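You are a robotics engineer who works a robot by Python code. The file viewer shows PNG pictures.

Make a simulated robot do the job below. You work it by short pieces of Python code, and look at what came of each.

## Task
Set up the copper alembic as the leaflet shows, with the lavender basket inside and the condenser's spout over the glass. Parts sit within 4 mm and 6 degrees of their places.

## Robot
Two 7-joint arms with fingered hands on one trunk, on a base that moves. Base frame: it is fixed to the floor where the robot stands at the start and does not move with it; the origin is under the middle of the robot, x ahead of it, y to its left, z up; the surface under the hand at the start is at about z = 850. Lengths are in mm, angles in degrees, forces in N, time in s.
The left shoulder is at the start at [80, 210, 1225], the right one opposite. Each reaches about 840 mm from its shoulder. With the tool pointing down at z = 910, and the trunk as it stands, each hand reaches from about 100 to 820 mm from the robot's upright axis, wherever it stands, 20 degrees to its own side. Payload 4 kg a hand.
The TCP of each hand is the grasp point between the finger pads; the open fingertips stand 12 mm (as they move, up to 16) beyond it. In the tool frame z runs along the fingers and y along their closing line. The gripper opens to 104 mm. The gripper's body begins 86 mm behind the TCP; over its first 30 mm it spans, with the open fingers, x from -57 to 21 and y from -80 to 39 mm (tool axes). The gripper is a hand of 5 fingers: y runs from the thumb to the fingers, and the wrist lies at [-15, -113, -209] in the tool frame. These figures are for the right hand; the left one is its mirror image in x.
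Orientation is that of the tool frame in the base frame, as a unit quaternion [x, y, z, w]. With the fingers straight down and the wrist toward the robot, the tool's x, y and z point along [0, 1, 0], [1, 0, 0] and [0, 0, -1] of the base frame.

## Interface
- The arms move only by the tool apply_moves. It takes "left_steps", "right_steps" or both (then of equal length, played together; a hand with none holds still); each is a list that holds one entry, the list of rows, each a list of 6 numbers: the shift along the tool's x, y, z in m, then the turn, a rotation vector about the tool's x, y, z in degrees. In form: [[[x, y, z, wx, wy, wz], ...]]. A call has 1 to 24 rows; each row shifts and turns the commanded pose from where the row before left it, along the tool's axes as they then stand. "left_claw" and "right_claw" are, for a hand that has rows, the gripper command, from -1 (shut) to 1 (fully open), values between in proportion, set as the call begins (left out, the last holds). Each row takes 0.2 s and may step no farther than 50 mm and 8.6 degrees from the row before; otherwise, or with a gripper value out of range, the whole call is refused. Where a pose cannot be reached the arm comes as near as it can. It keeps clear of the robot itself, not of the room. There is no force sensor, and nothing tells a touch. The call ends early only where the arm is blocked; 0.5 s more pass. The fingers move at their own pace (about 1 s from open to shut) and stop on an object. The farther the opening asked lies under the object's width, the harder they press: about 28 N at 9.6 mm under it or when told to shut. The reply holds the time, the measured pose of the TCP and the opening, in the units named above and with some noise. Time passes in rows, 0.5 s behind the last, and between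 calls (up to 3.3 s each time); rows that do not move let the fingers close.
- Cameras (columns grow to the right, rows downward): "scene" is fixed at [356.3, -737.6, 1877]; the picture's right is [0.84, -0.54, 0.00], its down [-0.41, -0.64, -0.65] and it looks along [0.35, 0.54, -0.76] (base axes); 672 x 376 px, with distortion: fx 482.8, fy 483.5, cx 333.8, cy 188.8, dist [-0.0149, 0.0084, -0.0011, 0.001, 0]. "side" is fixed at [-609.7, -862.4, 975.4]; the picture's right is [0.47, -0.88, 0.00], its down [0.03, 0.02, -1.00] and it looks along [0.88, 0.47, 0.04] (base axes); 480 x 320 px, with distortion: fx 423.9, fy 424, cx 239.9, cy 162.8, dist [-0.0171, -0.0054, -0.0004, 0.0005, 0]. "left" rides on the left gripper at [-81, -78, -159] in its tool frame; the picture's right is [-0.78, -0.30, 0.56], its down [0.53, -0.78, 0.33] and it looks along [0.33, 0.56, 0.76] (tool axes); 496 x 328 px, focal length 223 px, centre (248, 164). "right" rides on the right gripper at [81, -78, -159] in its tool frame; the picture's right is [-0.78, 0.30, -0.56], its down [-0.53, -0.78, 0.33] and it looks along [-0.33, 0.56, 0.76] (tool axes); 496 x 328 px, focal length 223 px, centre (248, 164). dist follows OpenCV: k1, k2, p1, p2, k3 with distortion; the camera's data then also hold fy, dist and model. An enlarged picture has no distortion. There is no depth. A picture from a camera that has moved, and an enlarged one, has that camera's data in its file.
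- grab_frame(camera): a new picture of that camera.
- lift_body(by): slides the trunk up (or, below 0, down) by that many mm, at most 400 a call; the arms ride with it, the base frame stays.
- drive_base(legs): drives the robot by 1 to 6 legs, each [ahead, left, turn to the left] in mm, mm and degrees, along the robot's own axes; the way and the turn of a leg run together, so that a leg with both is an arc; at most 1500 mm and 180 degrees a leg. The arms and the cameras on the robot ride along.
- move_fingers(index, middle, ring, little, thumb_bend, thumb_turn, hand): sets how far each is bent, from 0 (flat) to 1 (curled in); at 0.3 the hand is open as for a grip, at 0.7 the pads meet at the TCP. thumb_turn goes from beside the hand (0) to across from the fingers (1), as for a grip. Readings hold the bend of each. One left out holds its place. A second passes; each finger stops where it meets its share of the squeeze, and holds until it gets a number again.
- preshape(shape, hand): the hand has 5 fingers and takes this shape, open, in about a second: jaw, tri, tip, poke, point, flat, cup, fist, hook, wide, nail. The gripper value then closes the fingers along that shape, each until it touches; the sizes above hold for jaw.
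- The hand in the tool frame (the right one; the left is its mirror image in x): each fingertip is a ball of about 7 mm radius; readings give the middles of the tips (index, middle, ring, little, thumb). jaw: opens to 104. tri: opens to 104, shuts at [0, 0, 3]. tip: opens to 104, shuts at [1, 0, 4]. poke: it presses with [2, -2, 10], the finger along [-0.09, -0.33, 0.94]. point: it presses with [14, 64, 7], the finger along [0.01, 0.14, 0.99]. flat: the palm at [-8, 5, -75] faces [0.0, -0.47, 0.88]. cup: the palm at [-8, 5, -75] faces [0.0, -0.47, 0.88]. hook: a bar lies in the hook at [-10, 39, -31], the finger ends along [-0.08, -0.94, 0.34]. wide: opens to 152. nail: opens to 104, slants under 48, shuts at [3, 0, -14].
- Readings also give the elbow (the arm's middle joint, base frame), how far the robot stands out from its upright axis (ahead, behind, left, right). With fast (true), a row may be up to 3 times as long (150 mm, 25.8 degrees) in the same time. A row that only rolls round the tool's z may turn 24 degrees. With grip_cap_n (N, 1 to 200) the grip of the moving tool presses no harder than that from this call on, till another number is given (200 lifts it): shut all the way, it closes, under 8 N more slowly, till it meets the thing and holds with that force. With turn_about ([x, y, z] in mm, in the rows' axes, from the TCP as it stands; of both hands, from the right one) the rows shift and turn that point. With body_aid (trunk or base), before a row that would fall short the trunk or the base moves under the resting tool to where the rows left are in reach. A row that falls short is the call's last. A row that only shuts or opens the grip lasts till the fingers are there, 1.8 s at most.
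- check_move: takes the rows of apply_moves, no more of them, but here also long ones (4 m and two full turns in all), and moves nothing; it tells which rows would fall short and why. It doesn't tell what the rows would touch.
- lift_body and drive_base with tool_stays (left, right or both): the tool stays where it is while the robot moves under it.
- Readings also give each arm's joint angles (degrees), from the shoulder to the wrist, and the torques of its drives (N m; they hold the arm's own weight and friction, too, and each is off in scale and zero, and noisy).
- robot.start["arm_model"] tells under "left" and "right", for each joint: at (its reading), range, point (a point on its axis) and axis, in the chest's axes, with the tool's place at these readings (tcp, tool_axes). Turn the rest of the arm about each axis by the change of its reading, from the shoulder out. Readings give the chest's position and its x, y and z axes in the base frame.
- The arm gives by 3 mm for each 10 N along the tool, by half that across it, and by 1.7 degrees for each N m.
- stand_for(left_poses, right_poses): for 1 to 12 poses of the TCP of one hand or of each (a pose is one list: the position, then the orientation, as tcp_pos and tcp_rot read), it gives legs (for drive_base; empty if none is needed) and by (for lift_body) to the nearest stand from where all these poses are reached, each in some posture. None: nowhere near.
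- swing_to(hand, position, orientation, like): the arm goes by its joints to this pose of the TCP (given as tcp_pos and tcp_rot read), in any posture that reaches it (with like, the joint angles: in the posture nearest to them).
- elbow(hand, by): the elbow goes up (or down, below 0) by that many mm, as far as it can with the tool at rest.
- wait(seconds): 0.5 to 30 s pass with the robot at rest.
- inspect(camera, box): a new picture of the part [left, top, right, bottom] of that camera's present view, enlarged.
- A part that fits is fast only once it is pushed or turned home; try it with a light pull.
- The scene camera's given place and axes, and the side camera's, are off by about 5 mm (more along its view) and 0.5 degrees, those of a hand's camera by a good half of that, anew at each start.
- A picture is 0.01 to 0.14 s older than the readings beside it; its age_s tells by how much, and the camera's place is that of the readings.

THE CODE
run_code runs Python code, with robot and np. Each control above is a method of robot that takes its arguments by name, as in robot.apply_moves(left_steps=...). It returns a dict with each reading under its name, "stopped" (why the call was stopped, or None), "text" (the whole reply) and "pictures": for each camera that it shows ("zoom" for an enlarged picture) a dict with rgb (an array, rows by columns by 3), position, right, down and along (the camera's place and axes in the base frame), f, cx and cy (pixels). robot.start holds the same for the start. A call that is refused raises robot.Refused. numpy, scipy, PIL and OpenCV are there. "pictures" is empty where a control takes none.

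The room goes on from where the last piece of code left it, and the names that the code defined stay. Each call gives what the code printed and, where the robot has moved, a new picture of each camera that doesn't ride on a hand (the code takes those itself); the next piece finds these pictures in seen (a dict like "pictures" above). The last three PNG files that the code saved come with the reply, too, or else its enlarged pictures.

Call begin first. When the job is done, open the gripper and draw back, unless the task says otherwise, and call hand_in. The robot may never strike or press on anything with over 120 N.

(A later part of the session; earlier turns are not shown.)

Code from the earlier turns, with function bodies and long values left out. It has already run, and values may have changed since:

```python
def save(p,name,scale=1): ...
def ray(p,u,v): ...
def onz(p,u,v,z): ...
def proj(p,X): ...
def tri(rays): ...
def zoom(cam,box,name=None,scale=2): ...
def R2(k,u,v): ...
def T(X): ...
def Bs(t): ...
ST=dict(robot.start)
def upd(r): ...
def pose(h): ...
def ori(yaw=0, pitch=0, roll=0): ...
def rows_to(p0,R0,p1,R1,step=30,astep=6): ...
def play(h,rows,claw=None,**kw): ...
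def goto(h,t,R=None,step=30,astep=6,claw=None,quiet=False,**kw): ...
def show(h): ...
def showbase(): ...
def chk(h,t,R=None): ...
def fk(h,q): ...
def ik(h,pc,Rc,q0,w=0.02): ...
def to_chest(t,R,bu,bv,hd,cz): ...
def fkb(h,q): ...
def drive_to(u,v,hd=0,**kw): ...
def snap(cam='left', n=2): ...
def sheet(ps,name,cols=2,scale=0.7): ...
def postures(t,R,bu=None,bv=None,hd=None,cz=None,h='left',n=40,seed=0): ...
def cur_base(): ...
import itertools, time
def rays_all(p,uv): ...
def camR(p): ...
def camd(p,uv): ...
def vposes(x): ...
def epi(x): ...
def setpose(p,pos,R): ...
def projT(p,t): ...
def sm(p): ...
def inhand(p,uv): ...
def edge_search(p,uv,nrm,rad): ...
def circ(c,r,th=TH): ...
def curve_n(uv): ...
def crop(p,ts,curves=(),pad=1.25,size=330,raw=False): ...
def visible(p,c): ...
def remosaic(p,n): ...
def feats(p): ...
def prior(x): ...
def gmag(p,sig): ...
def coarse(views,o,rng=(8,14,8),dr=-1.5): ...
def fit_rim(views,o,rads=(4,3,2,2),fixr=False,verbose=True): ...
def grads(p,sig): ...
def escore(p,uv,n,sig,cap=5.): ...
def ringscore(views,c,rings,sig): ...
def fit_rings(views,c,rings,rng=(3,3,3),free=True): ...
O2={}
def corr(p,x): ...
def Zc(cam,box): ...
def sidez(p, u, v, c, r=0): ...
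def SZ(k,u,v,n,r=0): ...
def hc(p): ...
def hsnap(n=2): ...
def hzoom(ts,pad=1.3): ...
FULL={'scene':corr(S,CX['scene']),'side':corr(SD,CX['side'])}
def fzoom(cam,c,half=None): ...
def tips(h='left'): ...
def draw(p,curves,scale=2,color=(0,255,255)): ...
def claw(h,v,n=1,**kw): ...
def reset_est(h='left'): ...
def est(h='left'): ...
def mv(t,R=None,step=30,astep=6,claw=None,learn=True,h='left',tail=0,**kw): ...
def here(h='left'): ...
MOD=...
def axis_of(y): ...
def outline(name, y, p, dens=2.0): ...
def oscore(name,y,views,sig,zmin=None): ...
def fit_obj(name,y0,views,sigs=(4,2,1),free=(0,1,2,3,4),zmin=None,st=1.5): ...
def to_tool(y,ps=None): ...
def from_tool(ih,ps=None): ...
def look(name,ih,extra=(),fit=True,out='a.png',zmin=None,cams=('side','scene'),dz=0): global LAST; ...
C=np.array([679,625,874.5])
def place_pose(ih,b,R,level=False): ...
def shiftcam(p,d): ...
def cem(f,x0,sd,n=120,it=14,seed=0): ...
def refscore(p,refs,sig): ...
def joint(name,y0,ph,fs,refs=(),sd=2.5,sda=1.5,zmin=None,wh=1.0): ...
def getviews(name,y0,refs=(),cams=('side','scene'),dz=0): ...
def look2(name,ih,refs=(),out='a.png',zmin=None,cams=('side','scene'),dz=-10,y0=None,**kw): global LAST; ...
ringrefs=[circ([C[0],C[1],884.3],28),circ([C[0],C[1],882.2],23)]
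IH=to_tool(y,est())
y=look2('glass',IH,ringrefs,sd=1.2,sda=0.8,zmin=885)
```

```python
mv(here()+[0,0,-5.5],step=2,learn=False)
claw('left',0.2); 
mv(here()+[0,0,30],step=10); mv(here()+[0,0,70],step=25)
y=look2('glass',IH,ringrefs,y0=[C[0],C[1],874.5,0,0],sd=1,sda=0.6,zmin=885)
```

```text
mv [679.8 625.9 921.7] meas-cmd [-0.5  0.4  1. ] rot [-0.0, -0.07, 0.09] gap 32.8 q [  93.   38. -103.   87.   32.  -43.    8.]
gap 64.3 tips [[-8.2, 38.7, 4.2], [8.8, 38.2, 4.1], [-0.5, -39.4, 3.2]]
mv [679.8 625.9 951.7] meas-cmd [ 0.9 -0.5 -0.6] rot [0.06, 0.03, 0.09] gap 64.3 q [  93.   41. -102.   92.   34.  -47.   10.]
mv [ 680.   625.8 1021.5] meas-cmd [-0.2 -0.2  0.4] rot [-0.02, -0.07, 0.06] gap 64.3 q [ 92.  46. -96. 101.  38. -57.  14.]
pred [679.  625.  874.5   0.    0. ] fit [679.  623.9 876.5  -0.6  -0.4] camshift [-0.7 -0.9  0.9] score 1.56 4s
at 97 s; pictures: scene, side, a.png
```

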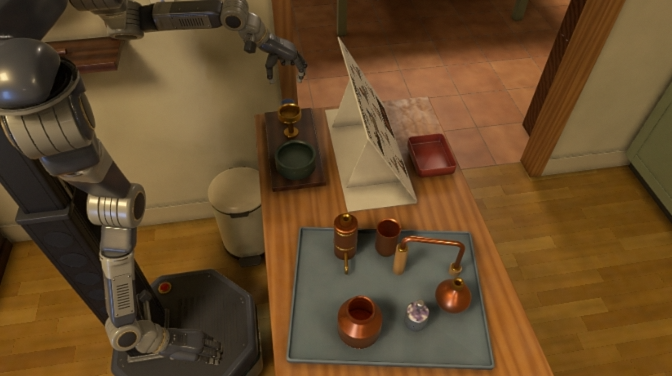

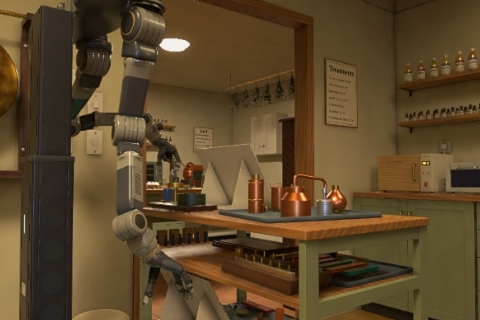

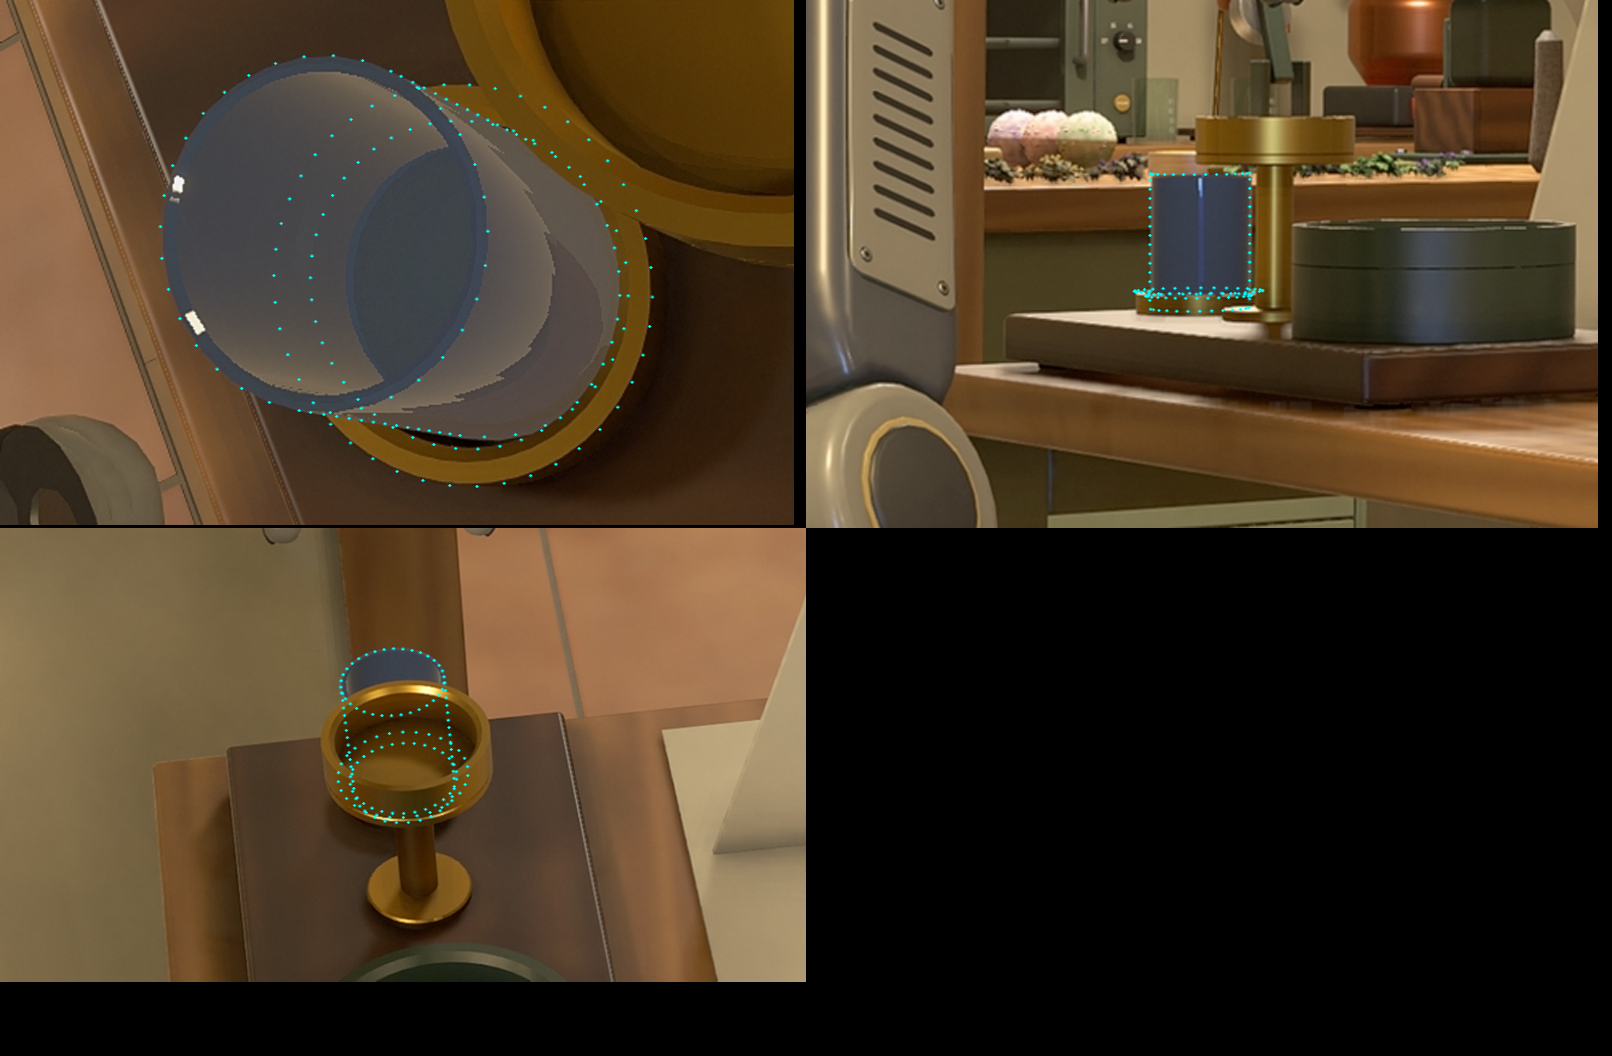

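```python
mv([670,560,1100],ori(0)); mv([670,380,1110],ori(-15))
drive_to(225,-60,0); reset_est(); show('left')
Pp=O2['pot'][0]
mv([Pp[0],Pp[1],1060],ori(-15),claw=0.6); mv([Pp[0],Pp[1],985],ori(-15),step=20)
y=look2('pot',None,y0=[Pp[0],Pp[1],857,0,0],sd=1,sda=0.3); print(tips())
```

```text
mv [ 670  560 1100] meas-cmd [0.8 2.1 0. ] rot [0.16, 0.03, -0.14] gap 64.3 q [ 82.  50. -89. 116.  36. -74.  28.]
mv [ 670  380 1110] meas-cmd [-1.5 -1.7 -1.6] rot [0.0, 0.0, 0.28] gap 64.3 q [ 48.  48. -85. 116.  26. -83.  42.]
base [221.4 -54.8] -0.6999999999999993 chest z 1404.4 out [521.0, 270.0, 463.0, 332.0]
left T [ 671.    38.7 1107.9] yaw/tiltV/tiltU [-15.3   0.   -0.1] gap 64.3 q [ 47.6  47.8 -85.1 116.   27.  -82.9  41.1] elbow [ 437.6  329.6 1202. ]
mv [ 756.3  -80.8 1060. ] meas-cmd [ 0.3 -2.6 -0.7] rot [0.01, -0.16, 0.03] gap 85.3 q [ 15.  52. -76.  85.  22. -73.  50.]
mv [756.3 -80.8 985. ] meas-cmd [-1.1 -0.7  0.7] rot [0.0, 0.0, -0.23] gap 85.3 q [ 16.  46. -81.  77.  17. -62.  51.]
pred [756.3 -80.8 857.    0.    0. ] fit [756.2 -80.4 857.    0.   -0.1] camshift [-1.1  0.9  0.4] score 1.71 5s
[[ 799.8 -102.8  982.2]
 [ 804.4  -85.4  981.3]
 [ 755.3  -55.5 1041.6]
 [ 756.4  -44.9 1047.5]
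 [ 707.3  -67.9  982.6]]
at 106 s; pictures: scene, side, a.png
```

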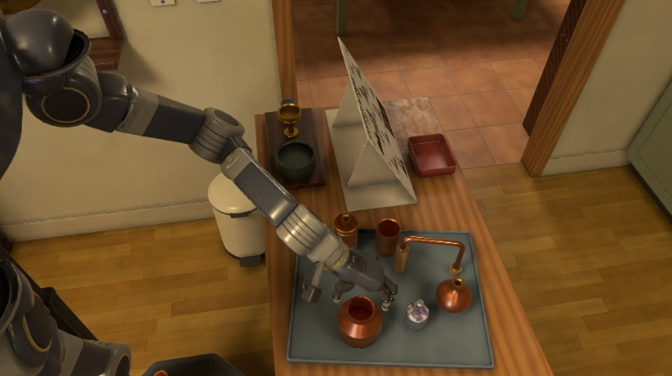

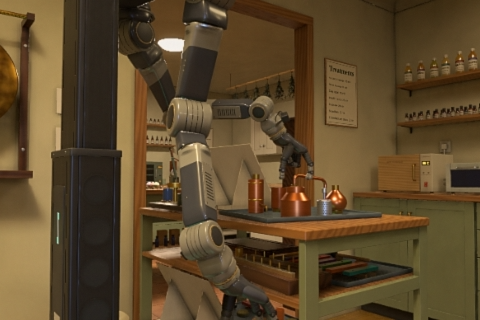

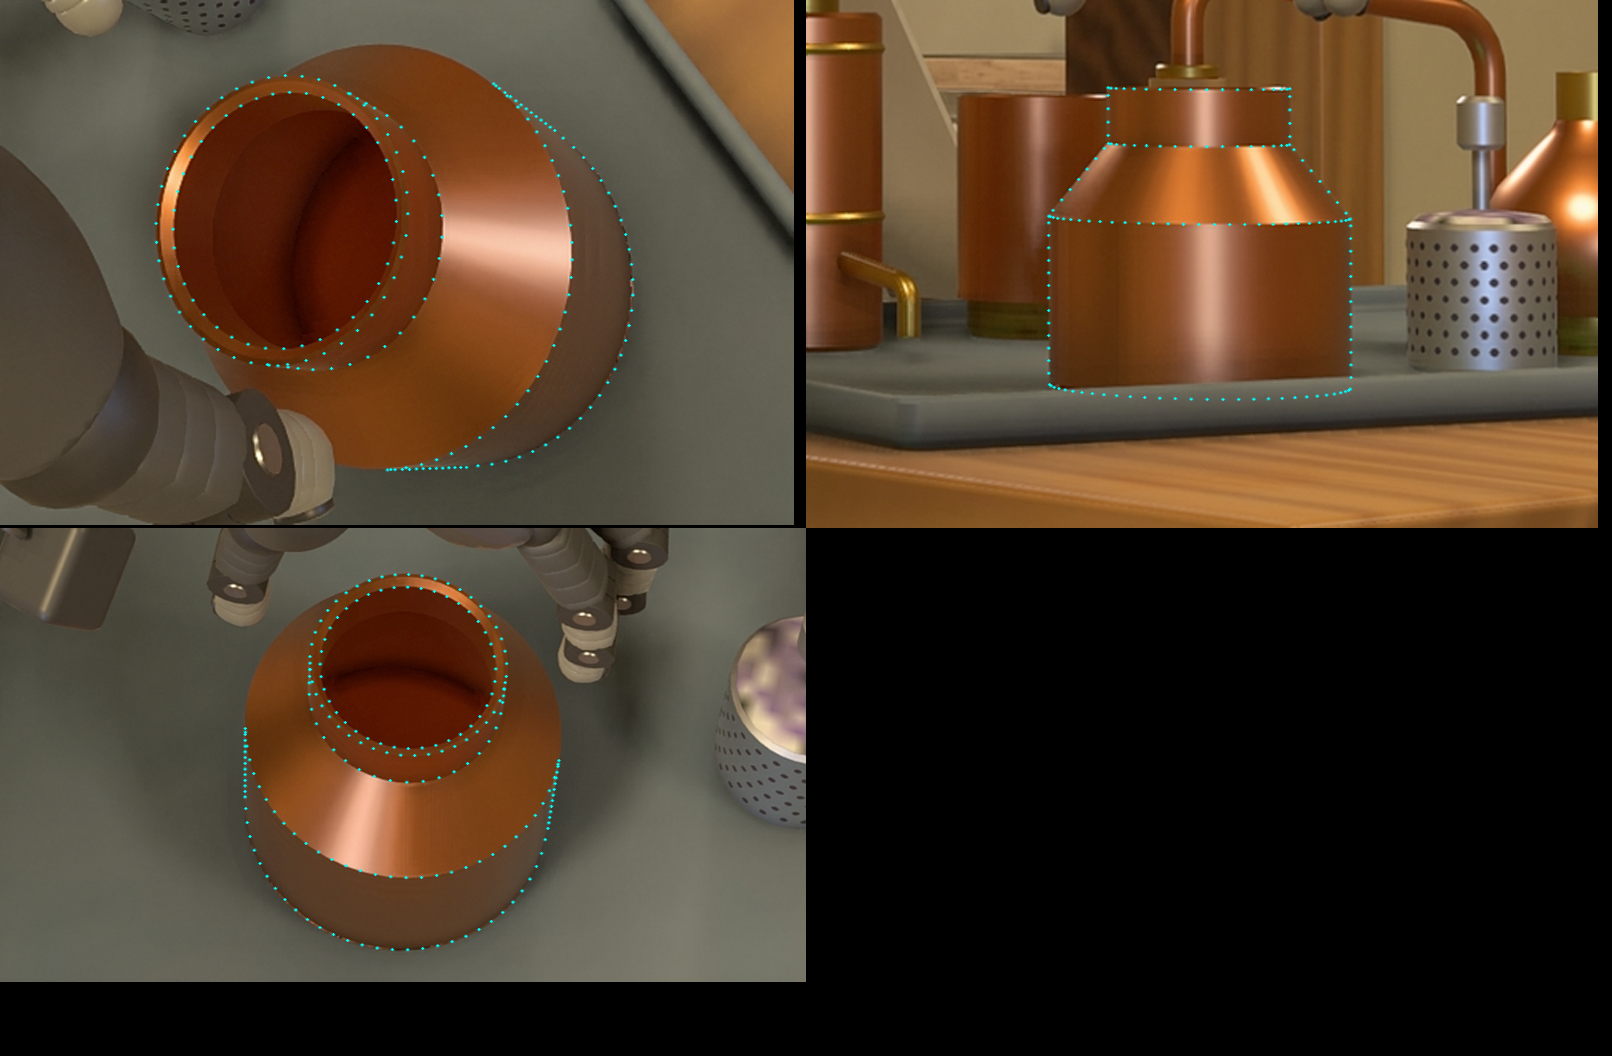

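```python
def grip_pose(c,z,R,dy=1.5,dx=0.0): return np.array([c[0],c[1],z])+T(R.apply([dx,dy,0]))
R=ori(-15); t=grip_pose(Pp,944.5,R)
mv(t+[0,0,15],R,step=12); mv(t,R,step=6)
claw('left',-1,grip_cap_n=25); claw('left',-1,n=2)
IH=to_tool([756.2,-80.6,857,0,0],est())
mv(here()+[0,0,14],step=4)
y=look2('pot',IH,dz=5)
```

```text
mv [757.7 -81.2 959.5] meas-cmd [ 1.1 -0.  -0.1] rot [0.0, 0.0, 0.03] gap 85.3 q [ 15.  44. -81.  73.  16. -58.  52.]
mv [757.7 -81.2 944.5] meas-cmd [0.1 0.1 1.1] rot [0.0, 0.0, 0.03] gap 85.3 q [ 14.  43. -81.  70.  14. -56.  52.]
gap 49.0 tips [[-8.9, 29.8, 3.9], [8.9, 29.8, 4.3], [-0.2, -36.8, 2.9]]
gap 43.8 tips [[-8.9, 29.8, 3.9], [8.7, 27.7, 3.5], [0.4, -36.2, 3.5]]
mv [757.8 -81.2 958.8] meas-cmd [-0.6 -0.3 -0.5] rot [0.0, 0.0, 0.02] gap 43.1 q [ 15.  44. -81.  73.  15. -58.  52.]
pred [756.  -80.7 870.9   0.    0. ] fit [753.9 -81.9 869.    0.4   0.7] camshift [-0.5  1.2 -0.4] score 1.66 5s
at 112 s; pictures: scene, side, a.png
```

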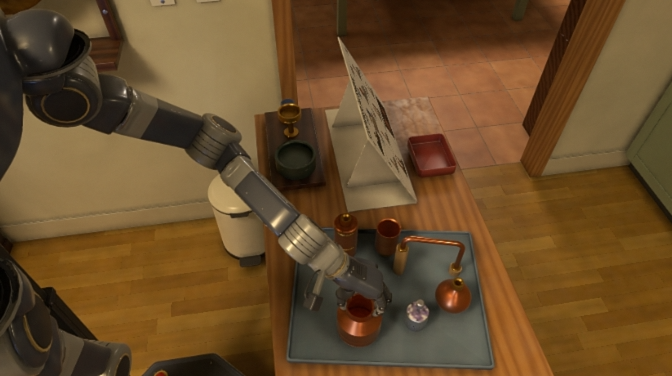

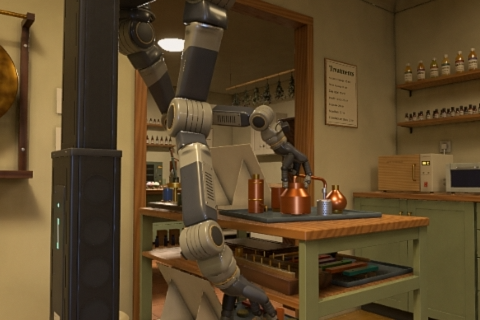

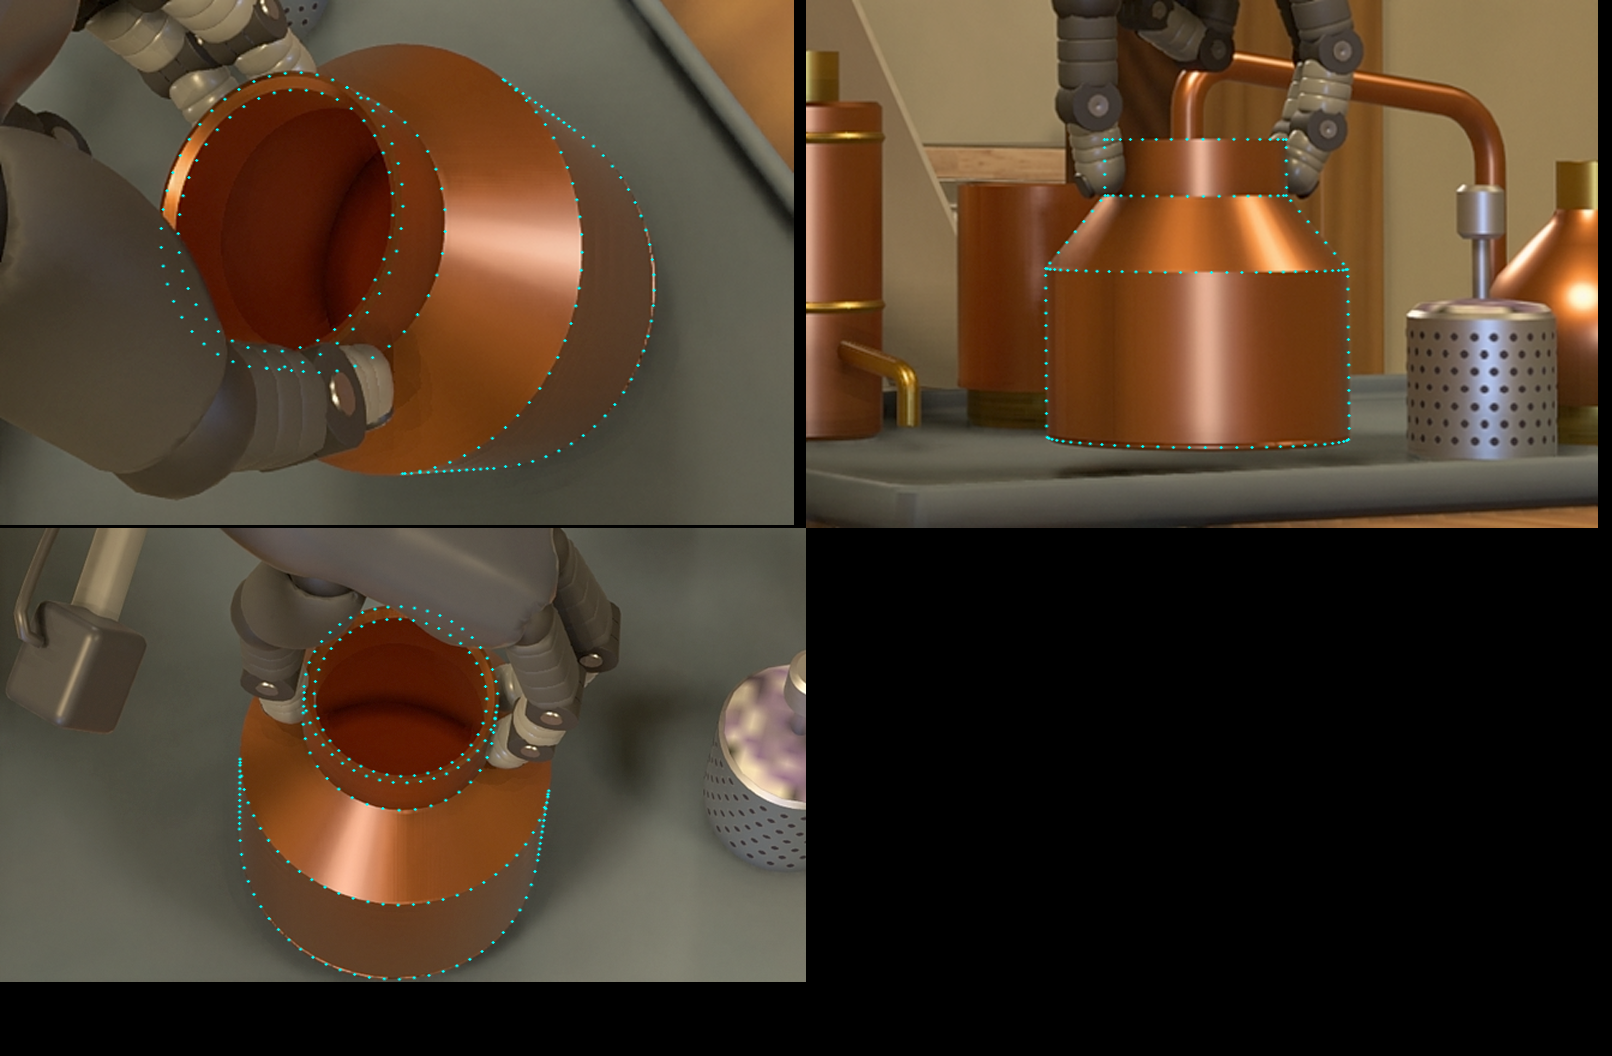

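```python
IH=to_tool(y,est()); print(IH)
a=hzoom(circ(y[:3]+[0,0,60],55)); upd(robot.wait(seconds=5)); b=hzoom(circ(y[:3]+[0,0,60],55))
print(ST['left_finger_gap'],ST['left_fingertips'])
y=look2('pot',IH,dz=5,sd=1,sda=0.5)
```

```text
(array([-1.6, -3.4, 89.7]), array([ 0.,  0., -1.]))
42.5 [[-10.3, 29.1, 3.8], [8.7, 27.7, 3.5], [25.1, -4.2, -65.8], [36.6, -6.0, -72.2], [-1.2, -36.2, 2.5]]
pred [753.9 -81.9 869.    0.4   0.7] fit [754.1 -82.5 869.7   0.5   0.6] camshift [-0.2  1.2  0.2] score 1.65 5s
at 117 s; pictures: scene, side, a.png
```

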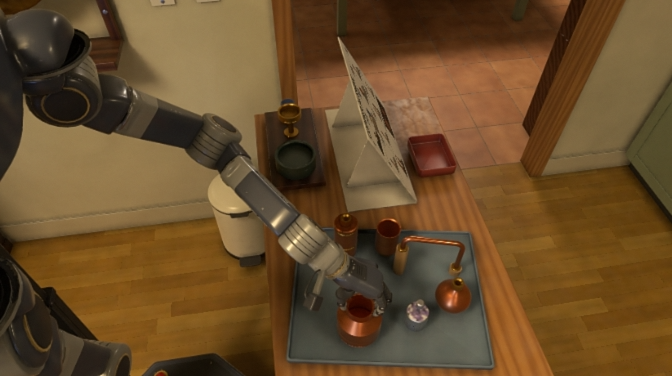

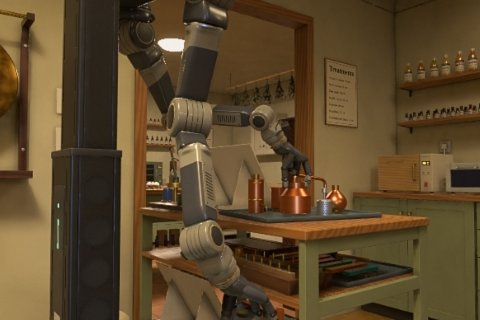

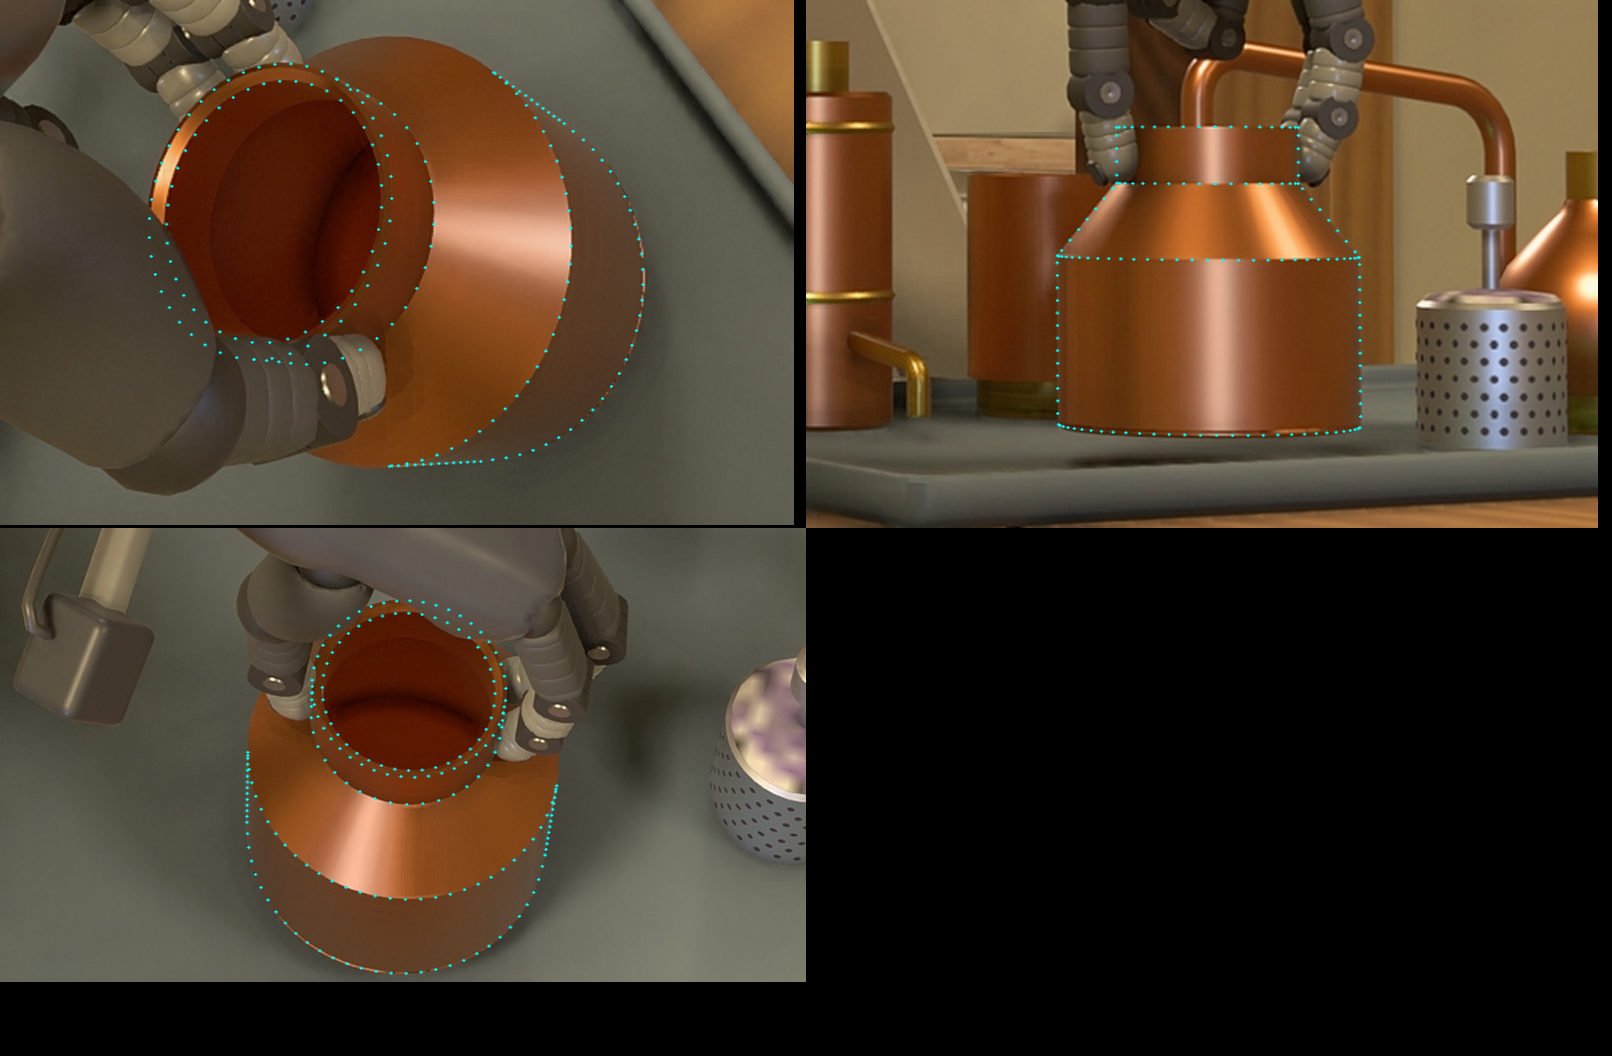

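```python
IH=to_tool(y,est())
mv([757,-81,1000],step=12); mv([665,-60,1090],step=18); mv([660,60,1100],step=20)
drive_to(221,275,0); reset_est(); show('left')
BU=np.array([677.0,422.3,919.8])
burefs=[circ(BU,57),circ(BU,51.8),circ(BU+[0,0,-3],48.8)]
t,R=place_pose(IH,[BU[0],BU[1],990],ori(-10)); mv(t,R,step=15)
t,R=place_pose(IH,[BU[0],BU[1],935],ori(-10)); mv(t,R,step=12)
y=look2('pot',IH,burefs)
```

```text
mv [ 757  -81 1000] meas-cmd [ 0.1 -0.2 -1. ] rot [0.01, -0.16, 0.02] gap 42.4 q [ 16.  47. -79.  78.  18. -64.  50.]
mv [ 665  -60 1090] meas-cmd [-0.  -0.8 -0.4] rot [0.01, -0.12, 0.01] gap 41.9 q [ 24.  46. -82. 108.  17. -87.  54.]
mv [ 660   60 1100] meas-cmd [ 0.6  1.4 -0.1] rot [0.16, 0.08, -0.09] gap 41.8 q [ 57.  46. -90. 119.  26. -81.  38.]
base [219.9 259.2] -0.5 chest z 1404.9 out [504.0, 270.0, 472.0, 336.0]
left T [ 659.4  377.3 1100. ] yaw/tiltV/tiltU [-15.2   0.    0.3] gap 41.8 q [ 56.5  46.  -89.6 118.7  26.6 -80.6  37.8] elbow [ 402.3  661.2 1196.3]
mv [ 680.4  423.8 1078.9] meas-cmd [-1.4  1.5  0.6] rot [0.12, 0.34, -0.21] gap 42.5 q [ 64.  45. -91. 114.  27. -76.  34.]
mv [ 680.4  423.8 1023.9] meas-cmd [ 0.6  1.7 -1.1] rot [-0.05, -0.25, 0.31] gap 42.6 q [  69.   40. -100.  108.   20.  -66.   34.]
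pred [677.3 422.8 934.6   0.4   0.6] fit [678.9 424.9 936.6  -0.    0.5] camshift [0.3 0.6 1.4] score 1.99 6s
at 127 s; pictures: scene, side, a.png
```

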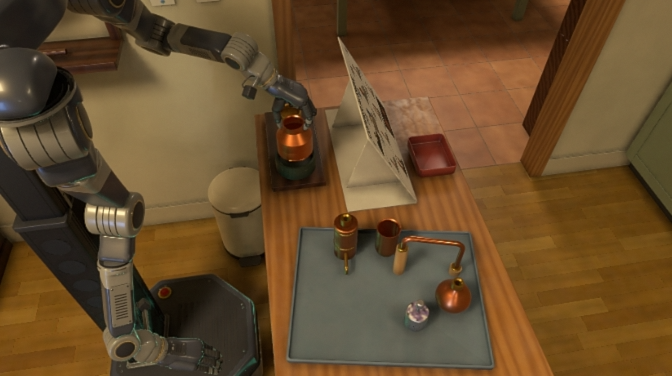

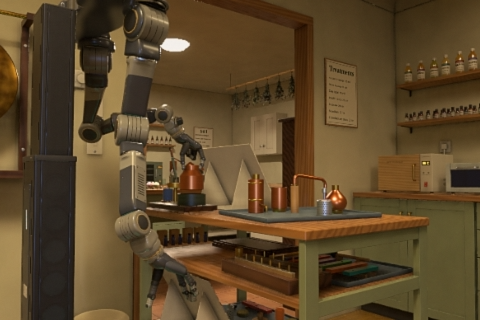

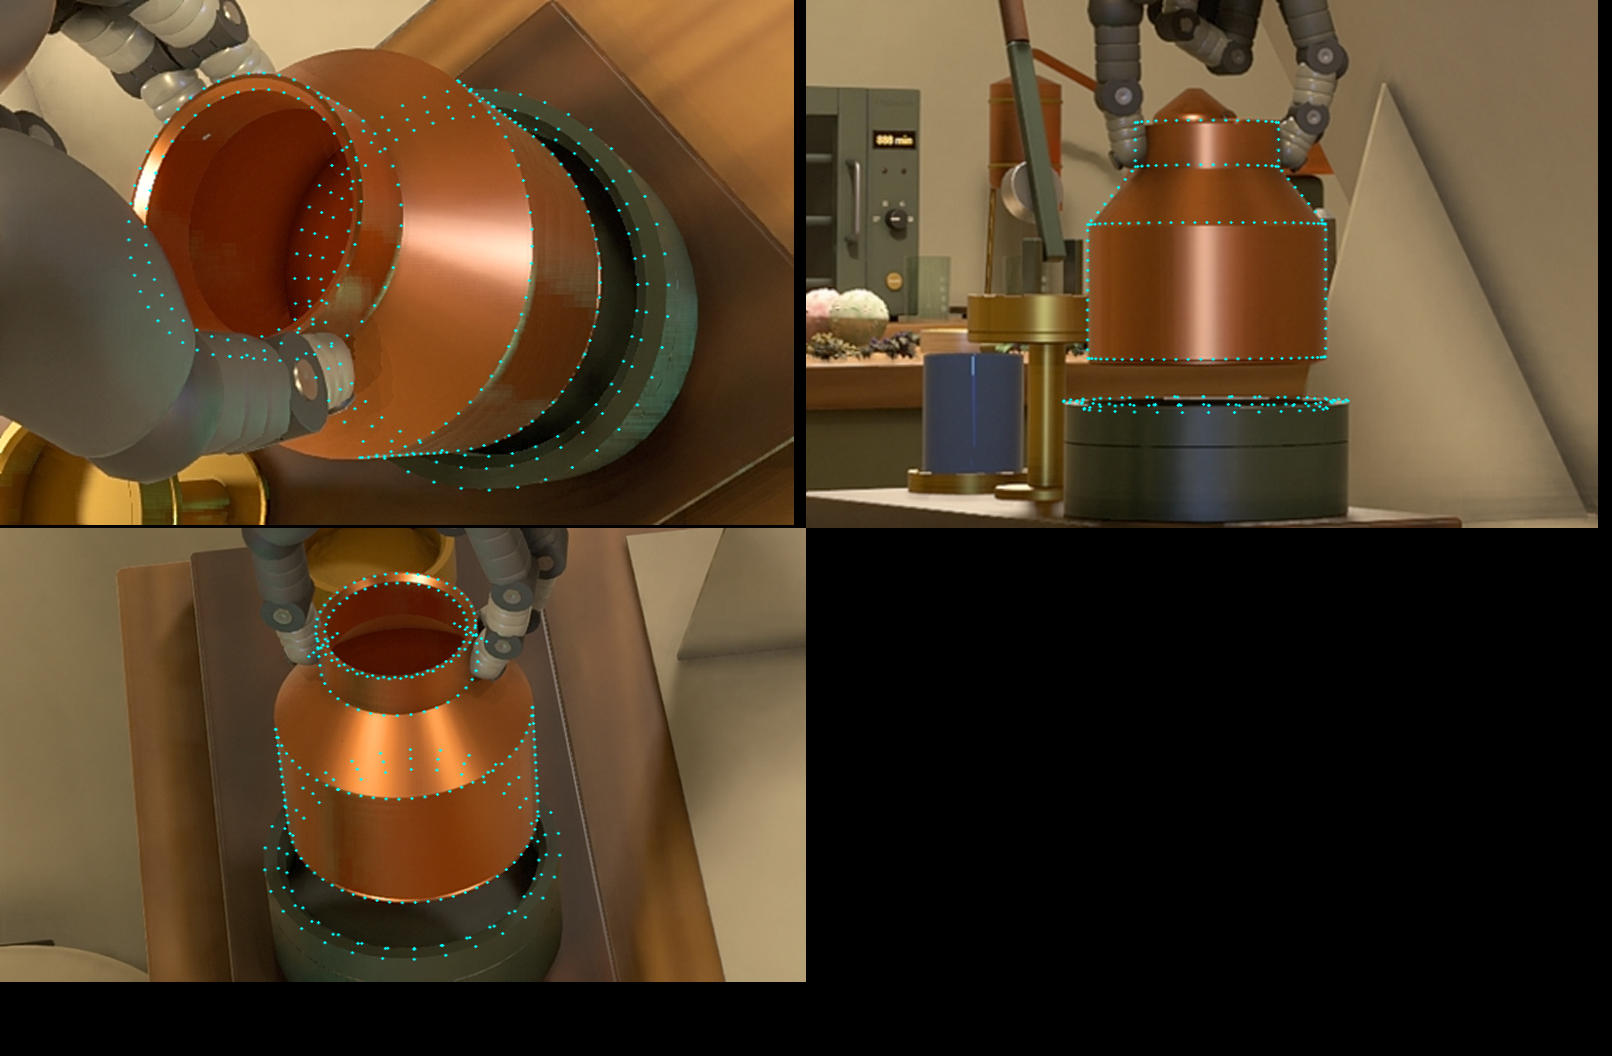

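```python
def nudge(y,target,dz,step=4,**kw):
    global IH
    IH=to_tool(y,est()); return mv(here()+[target[0]-y[0],target[1]-y[1],dz],step=step,**kw)
nudge(y,BU,-12)
y=look2('pot',IH,burefs,sd=1.2,sda=0.6)
```

```text
mv [ 678.7  421.8 1011.6] meas-cmd [ 0.4  1.2 -0.8] rot [-0.03, -0.17, 0.3] gap 42.3 q [  70.   39. -102.  107.   18.  -64.   34.]
pred [677.2 422.6 924.4  -0.1   0.5] fit [675.8 423.3 924.6   0.2   0.1] camshift [ 0.2 -0.2  1.3] score 2.05 6s
at 129 s; pictures: scene, side, a.png
```

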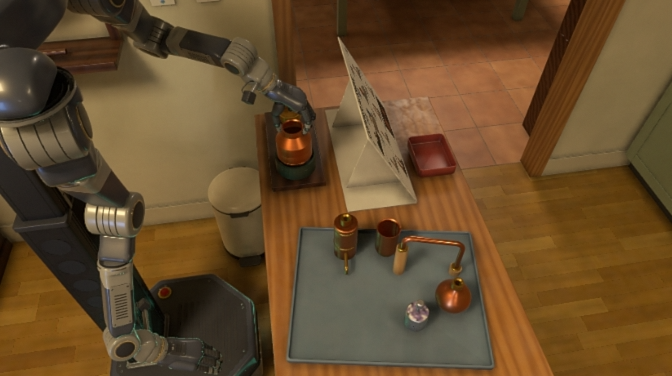

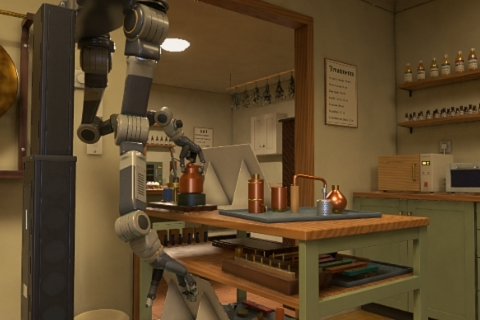

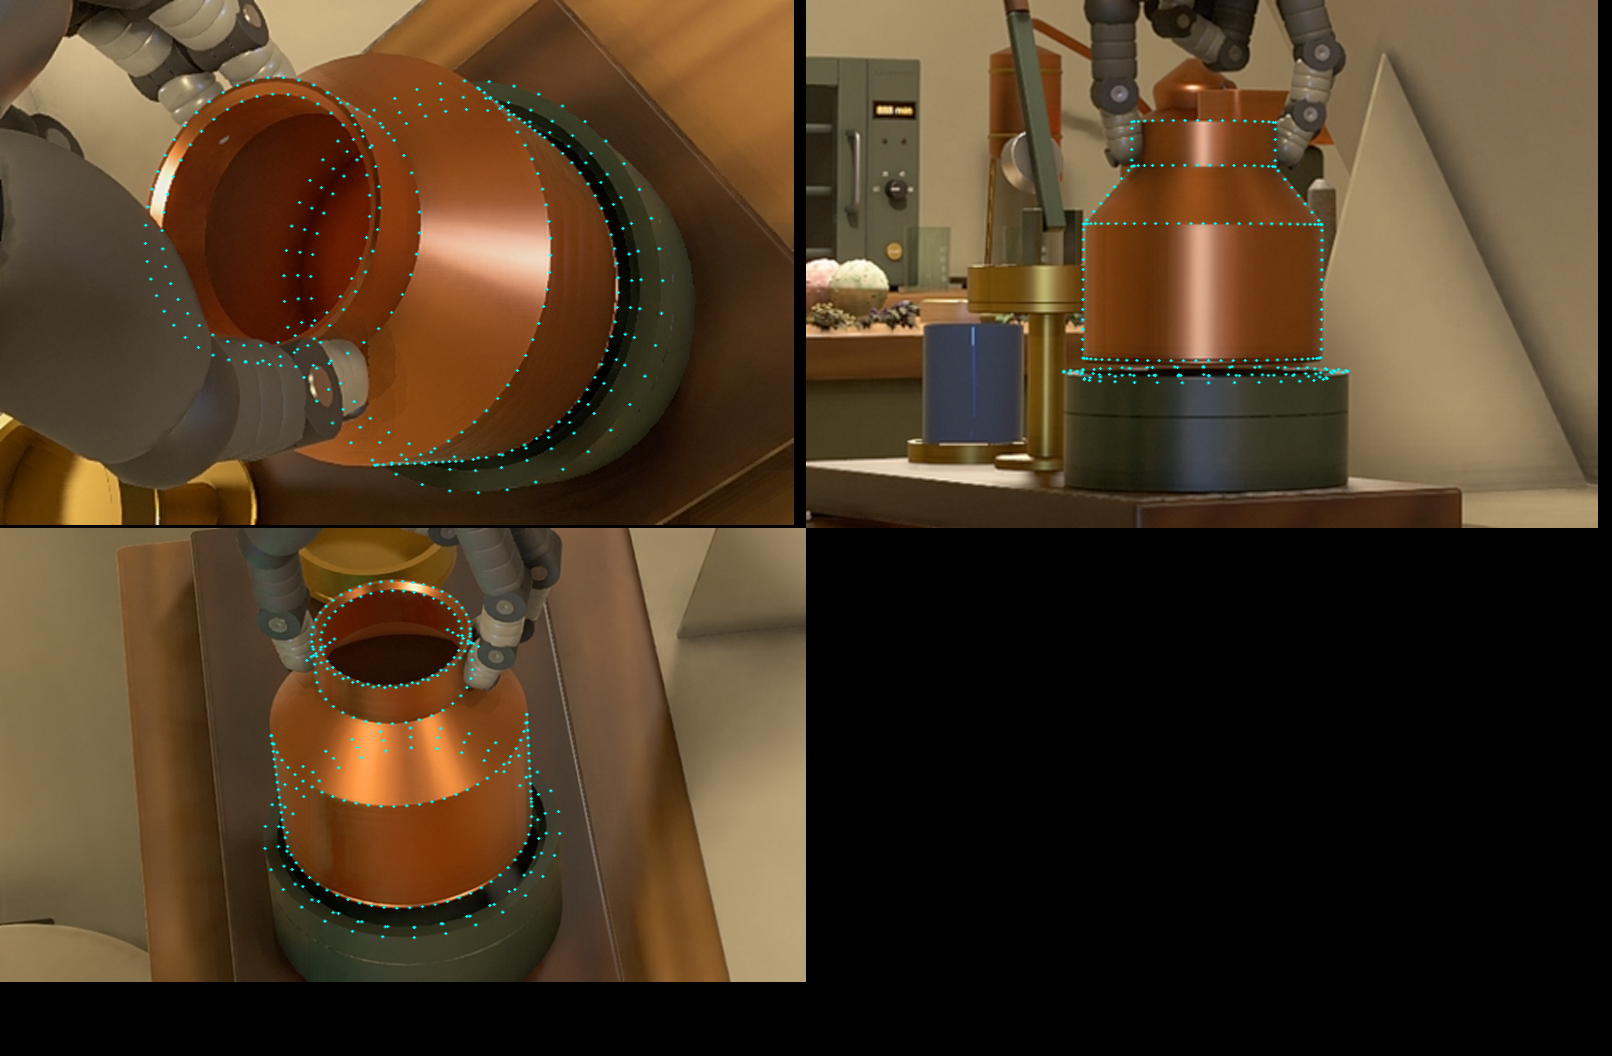

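```python
nudge(y,BU,-1); mv(here()+[0,0,-11],step=2.5)
y=look2('pot',IH,burefs,sd=1.2,sda=0.6,zmin=921)
```

```text
mv [ 680.   421.1 1010.4] meas-cmd [ 0.2 -0.4  0. ] rot [-0.03, -0.13, 0.13] gap 42.3 q [  70.   39. -102.  107.   18.  -64.   34.]
mv [680.1 421.  999.4] meas-cmd [-0.1 -0.3  0.6] rot [-0.02, -0.09, 0.2] gap 42.3 q [  70.   38. -103.  106.   17.  -62.   34.]
pred [677.1 422.1 912.8   0.1   0.2] fit [677.7 421.7 912.8  -0.1   0.5] camshift [ 0.2 -0.7  0.7] score 1.69 6s
at 131 s; pictures: scene, side, a.png
```

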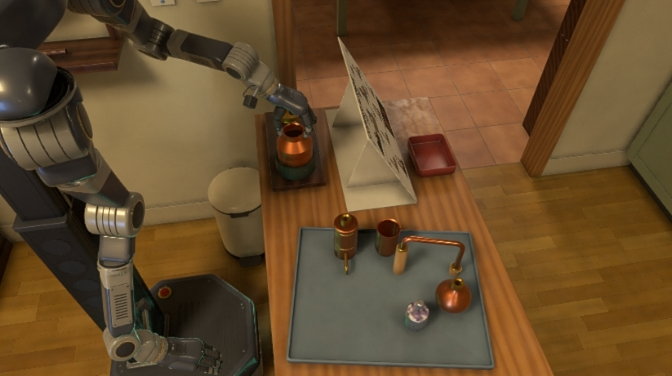

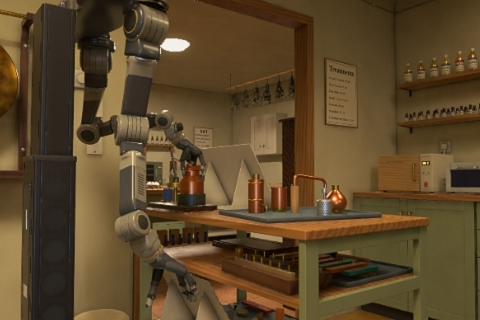

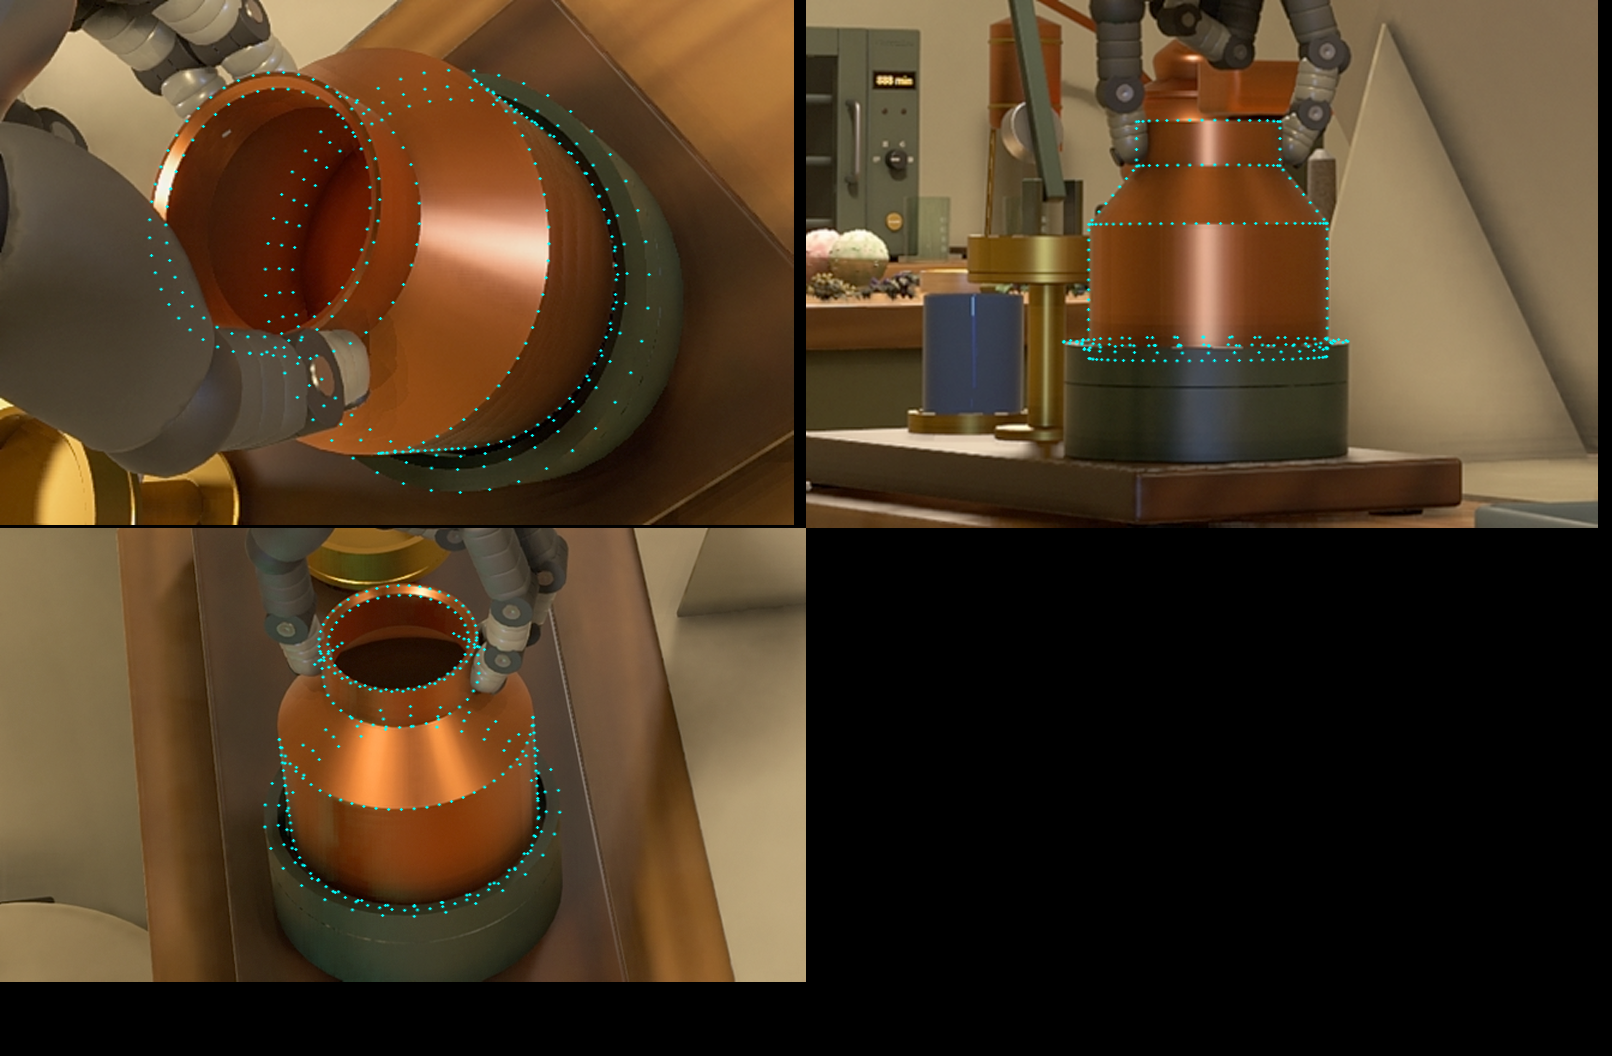

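```python
mv(here()+[-0.3,0.3,-9],step=2,learn=False)
claw('left',0.55)
mv(here()+[0,0,25],step=10); mv(here()+[0,0,35],step=20)
y=look2('pot',IH,burefs,y0=[BU[0],BU[1],904,0,0],sd=1.2,sda=0.4,zmin=921); YPOT=y
```

```text
mv [679.8 421.2 990.5] meas-cmd [-0.6  0.6  1.4] rot [-0.08, -0.16, 0.05] gap 42.3 q [  72.   37. -104.  104.   16.  -61.   34.]
gap 81.6 tips [[-9.0, 47.2, 3.4], [9.0, 47.0, 3.2], [1.2, -48.8, 3.9]]
mv [ 679.8  421.2 1015.5] meas-cmd [-1.   1.6  0.8] rot [-0.01, -0.07, 0.05] gap 81.6 q [  70.   39. -101.  108.   18.  -65.   34.]
mv [ 679.5  421.6 1050.7] meas-cmd [ 0.3 -0.8  0.2] rot [-0.01, -0.05, 0.03] gap 81.6 q [ 66.  42. -96. 112.  22. -71.  35.]
pred [677.  422.3 904.    0.    0. ] fit [676.6 421.9 905.   -0.    0.1] camshift [-0.3  0.3  1.1] score 1.71 7s
at 135 s; pictures: scene, side, a.png
```

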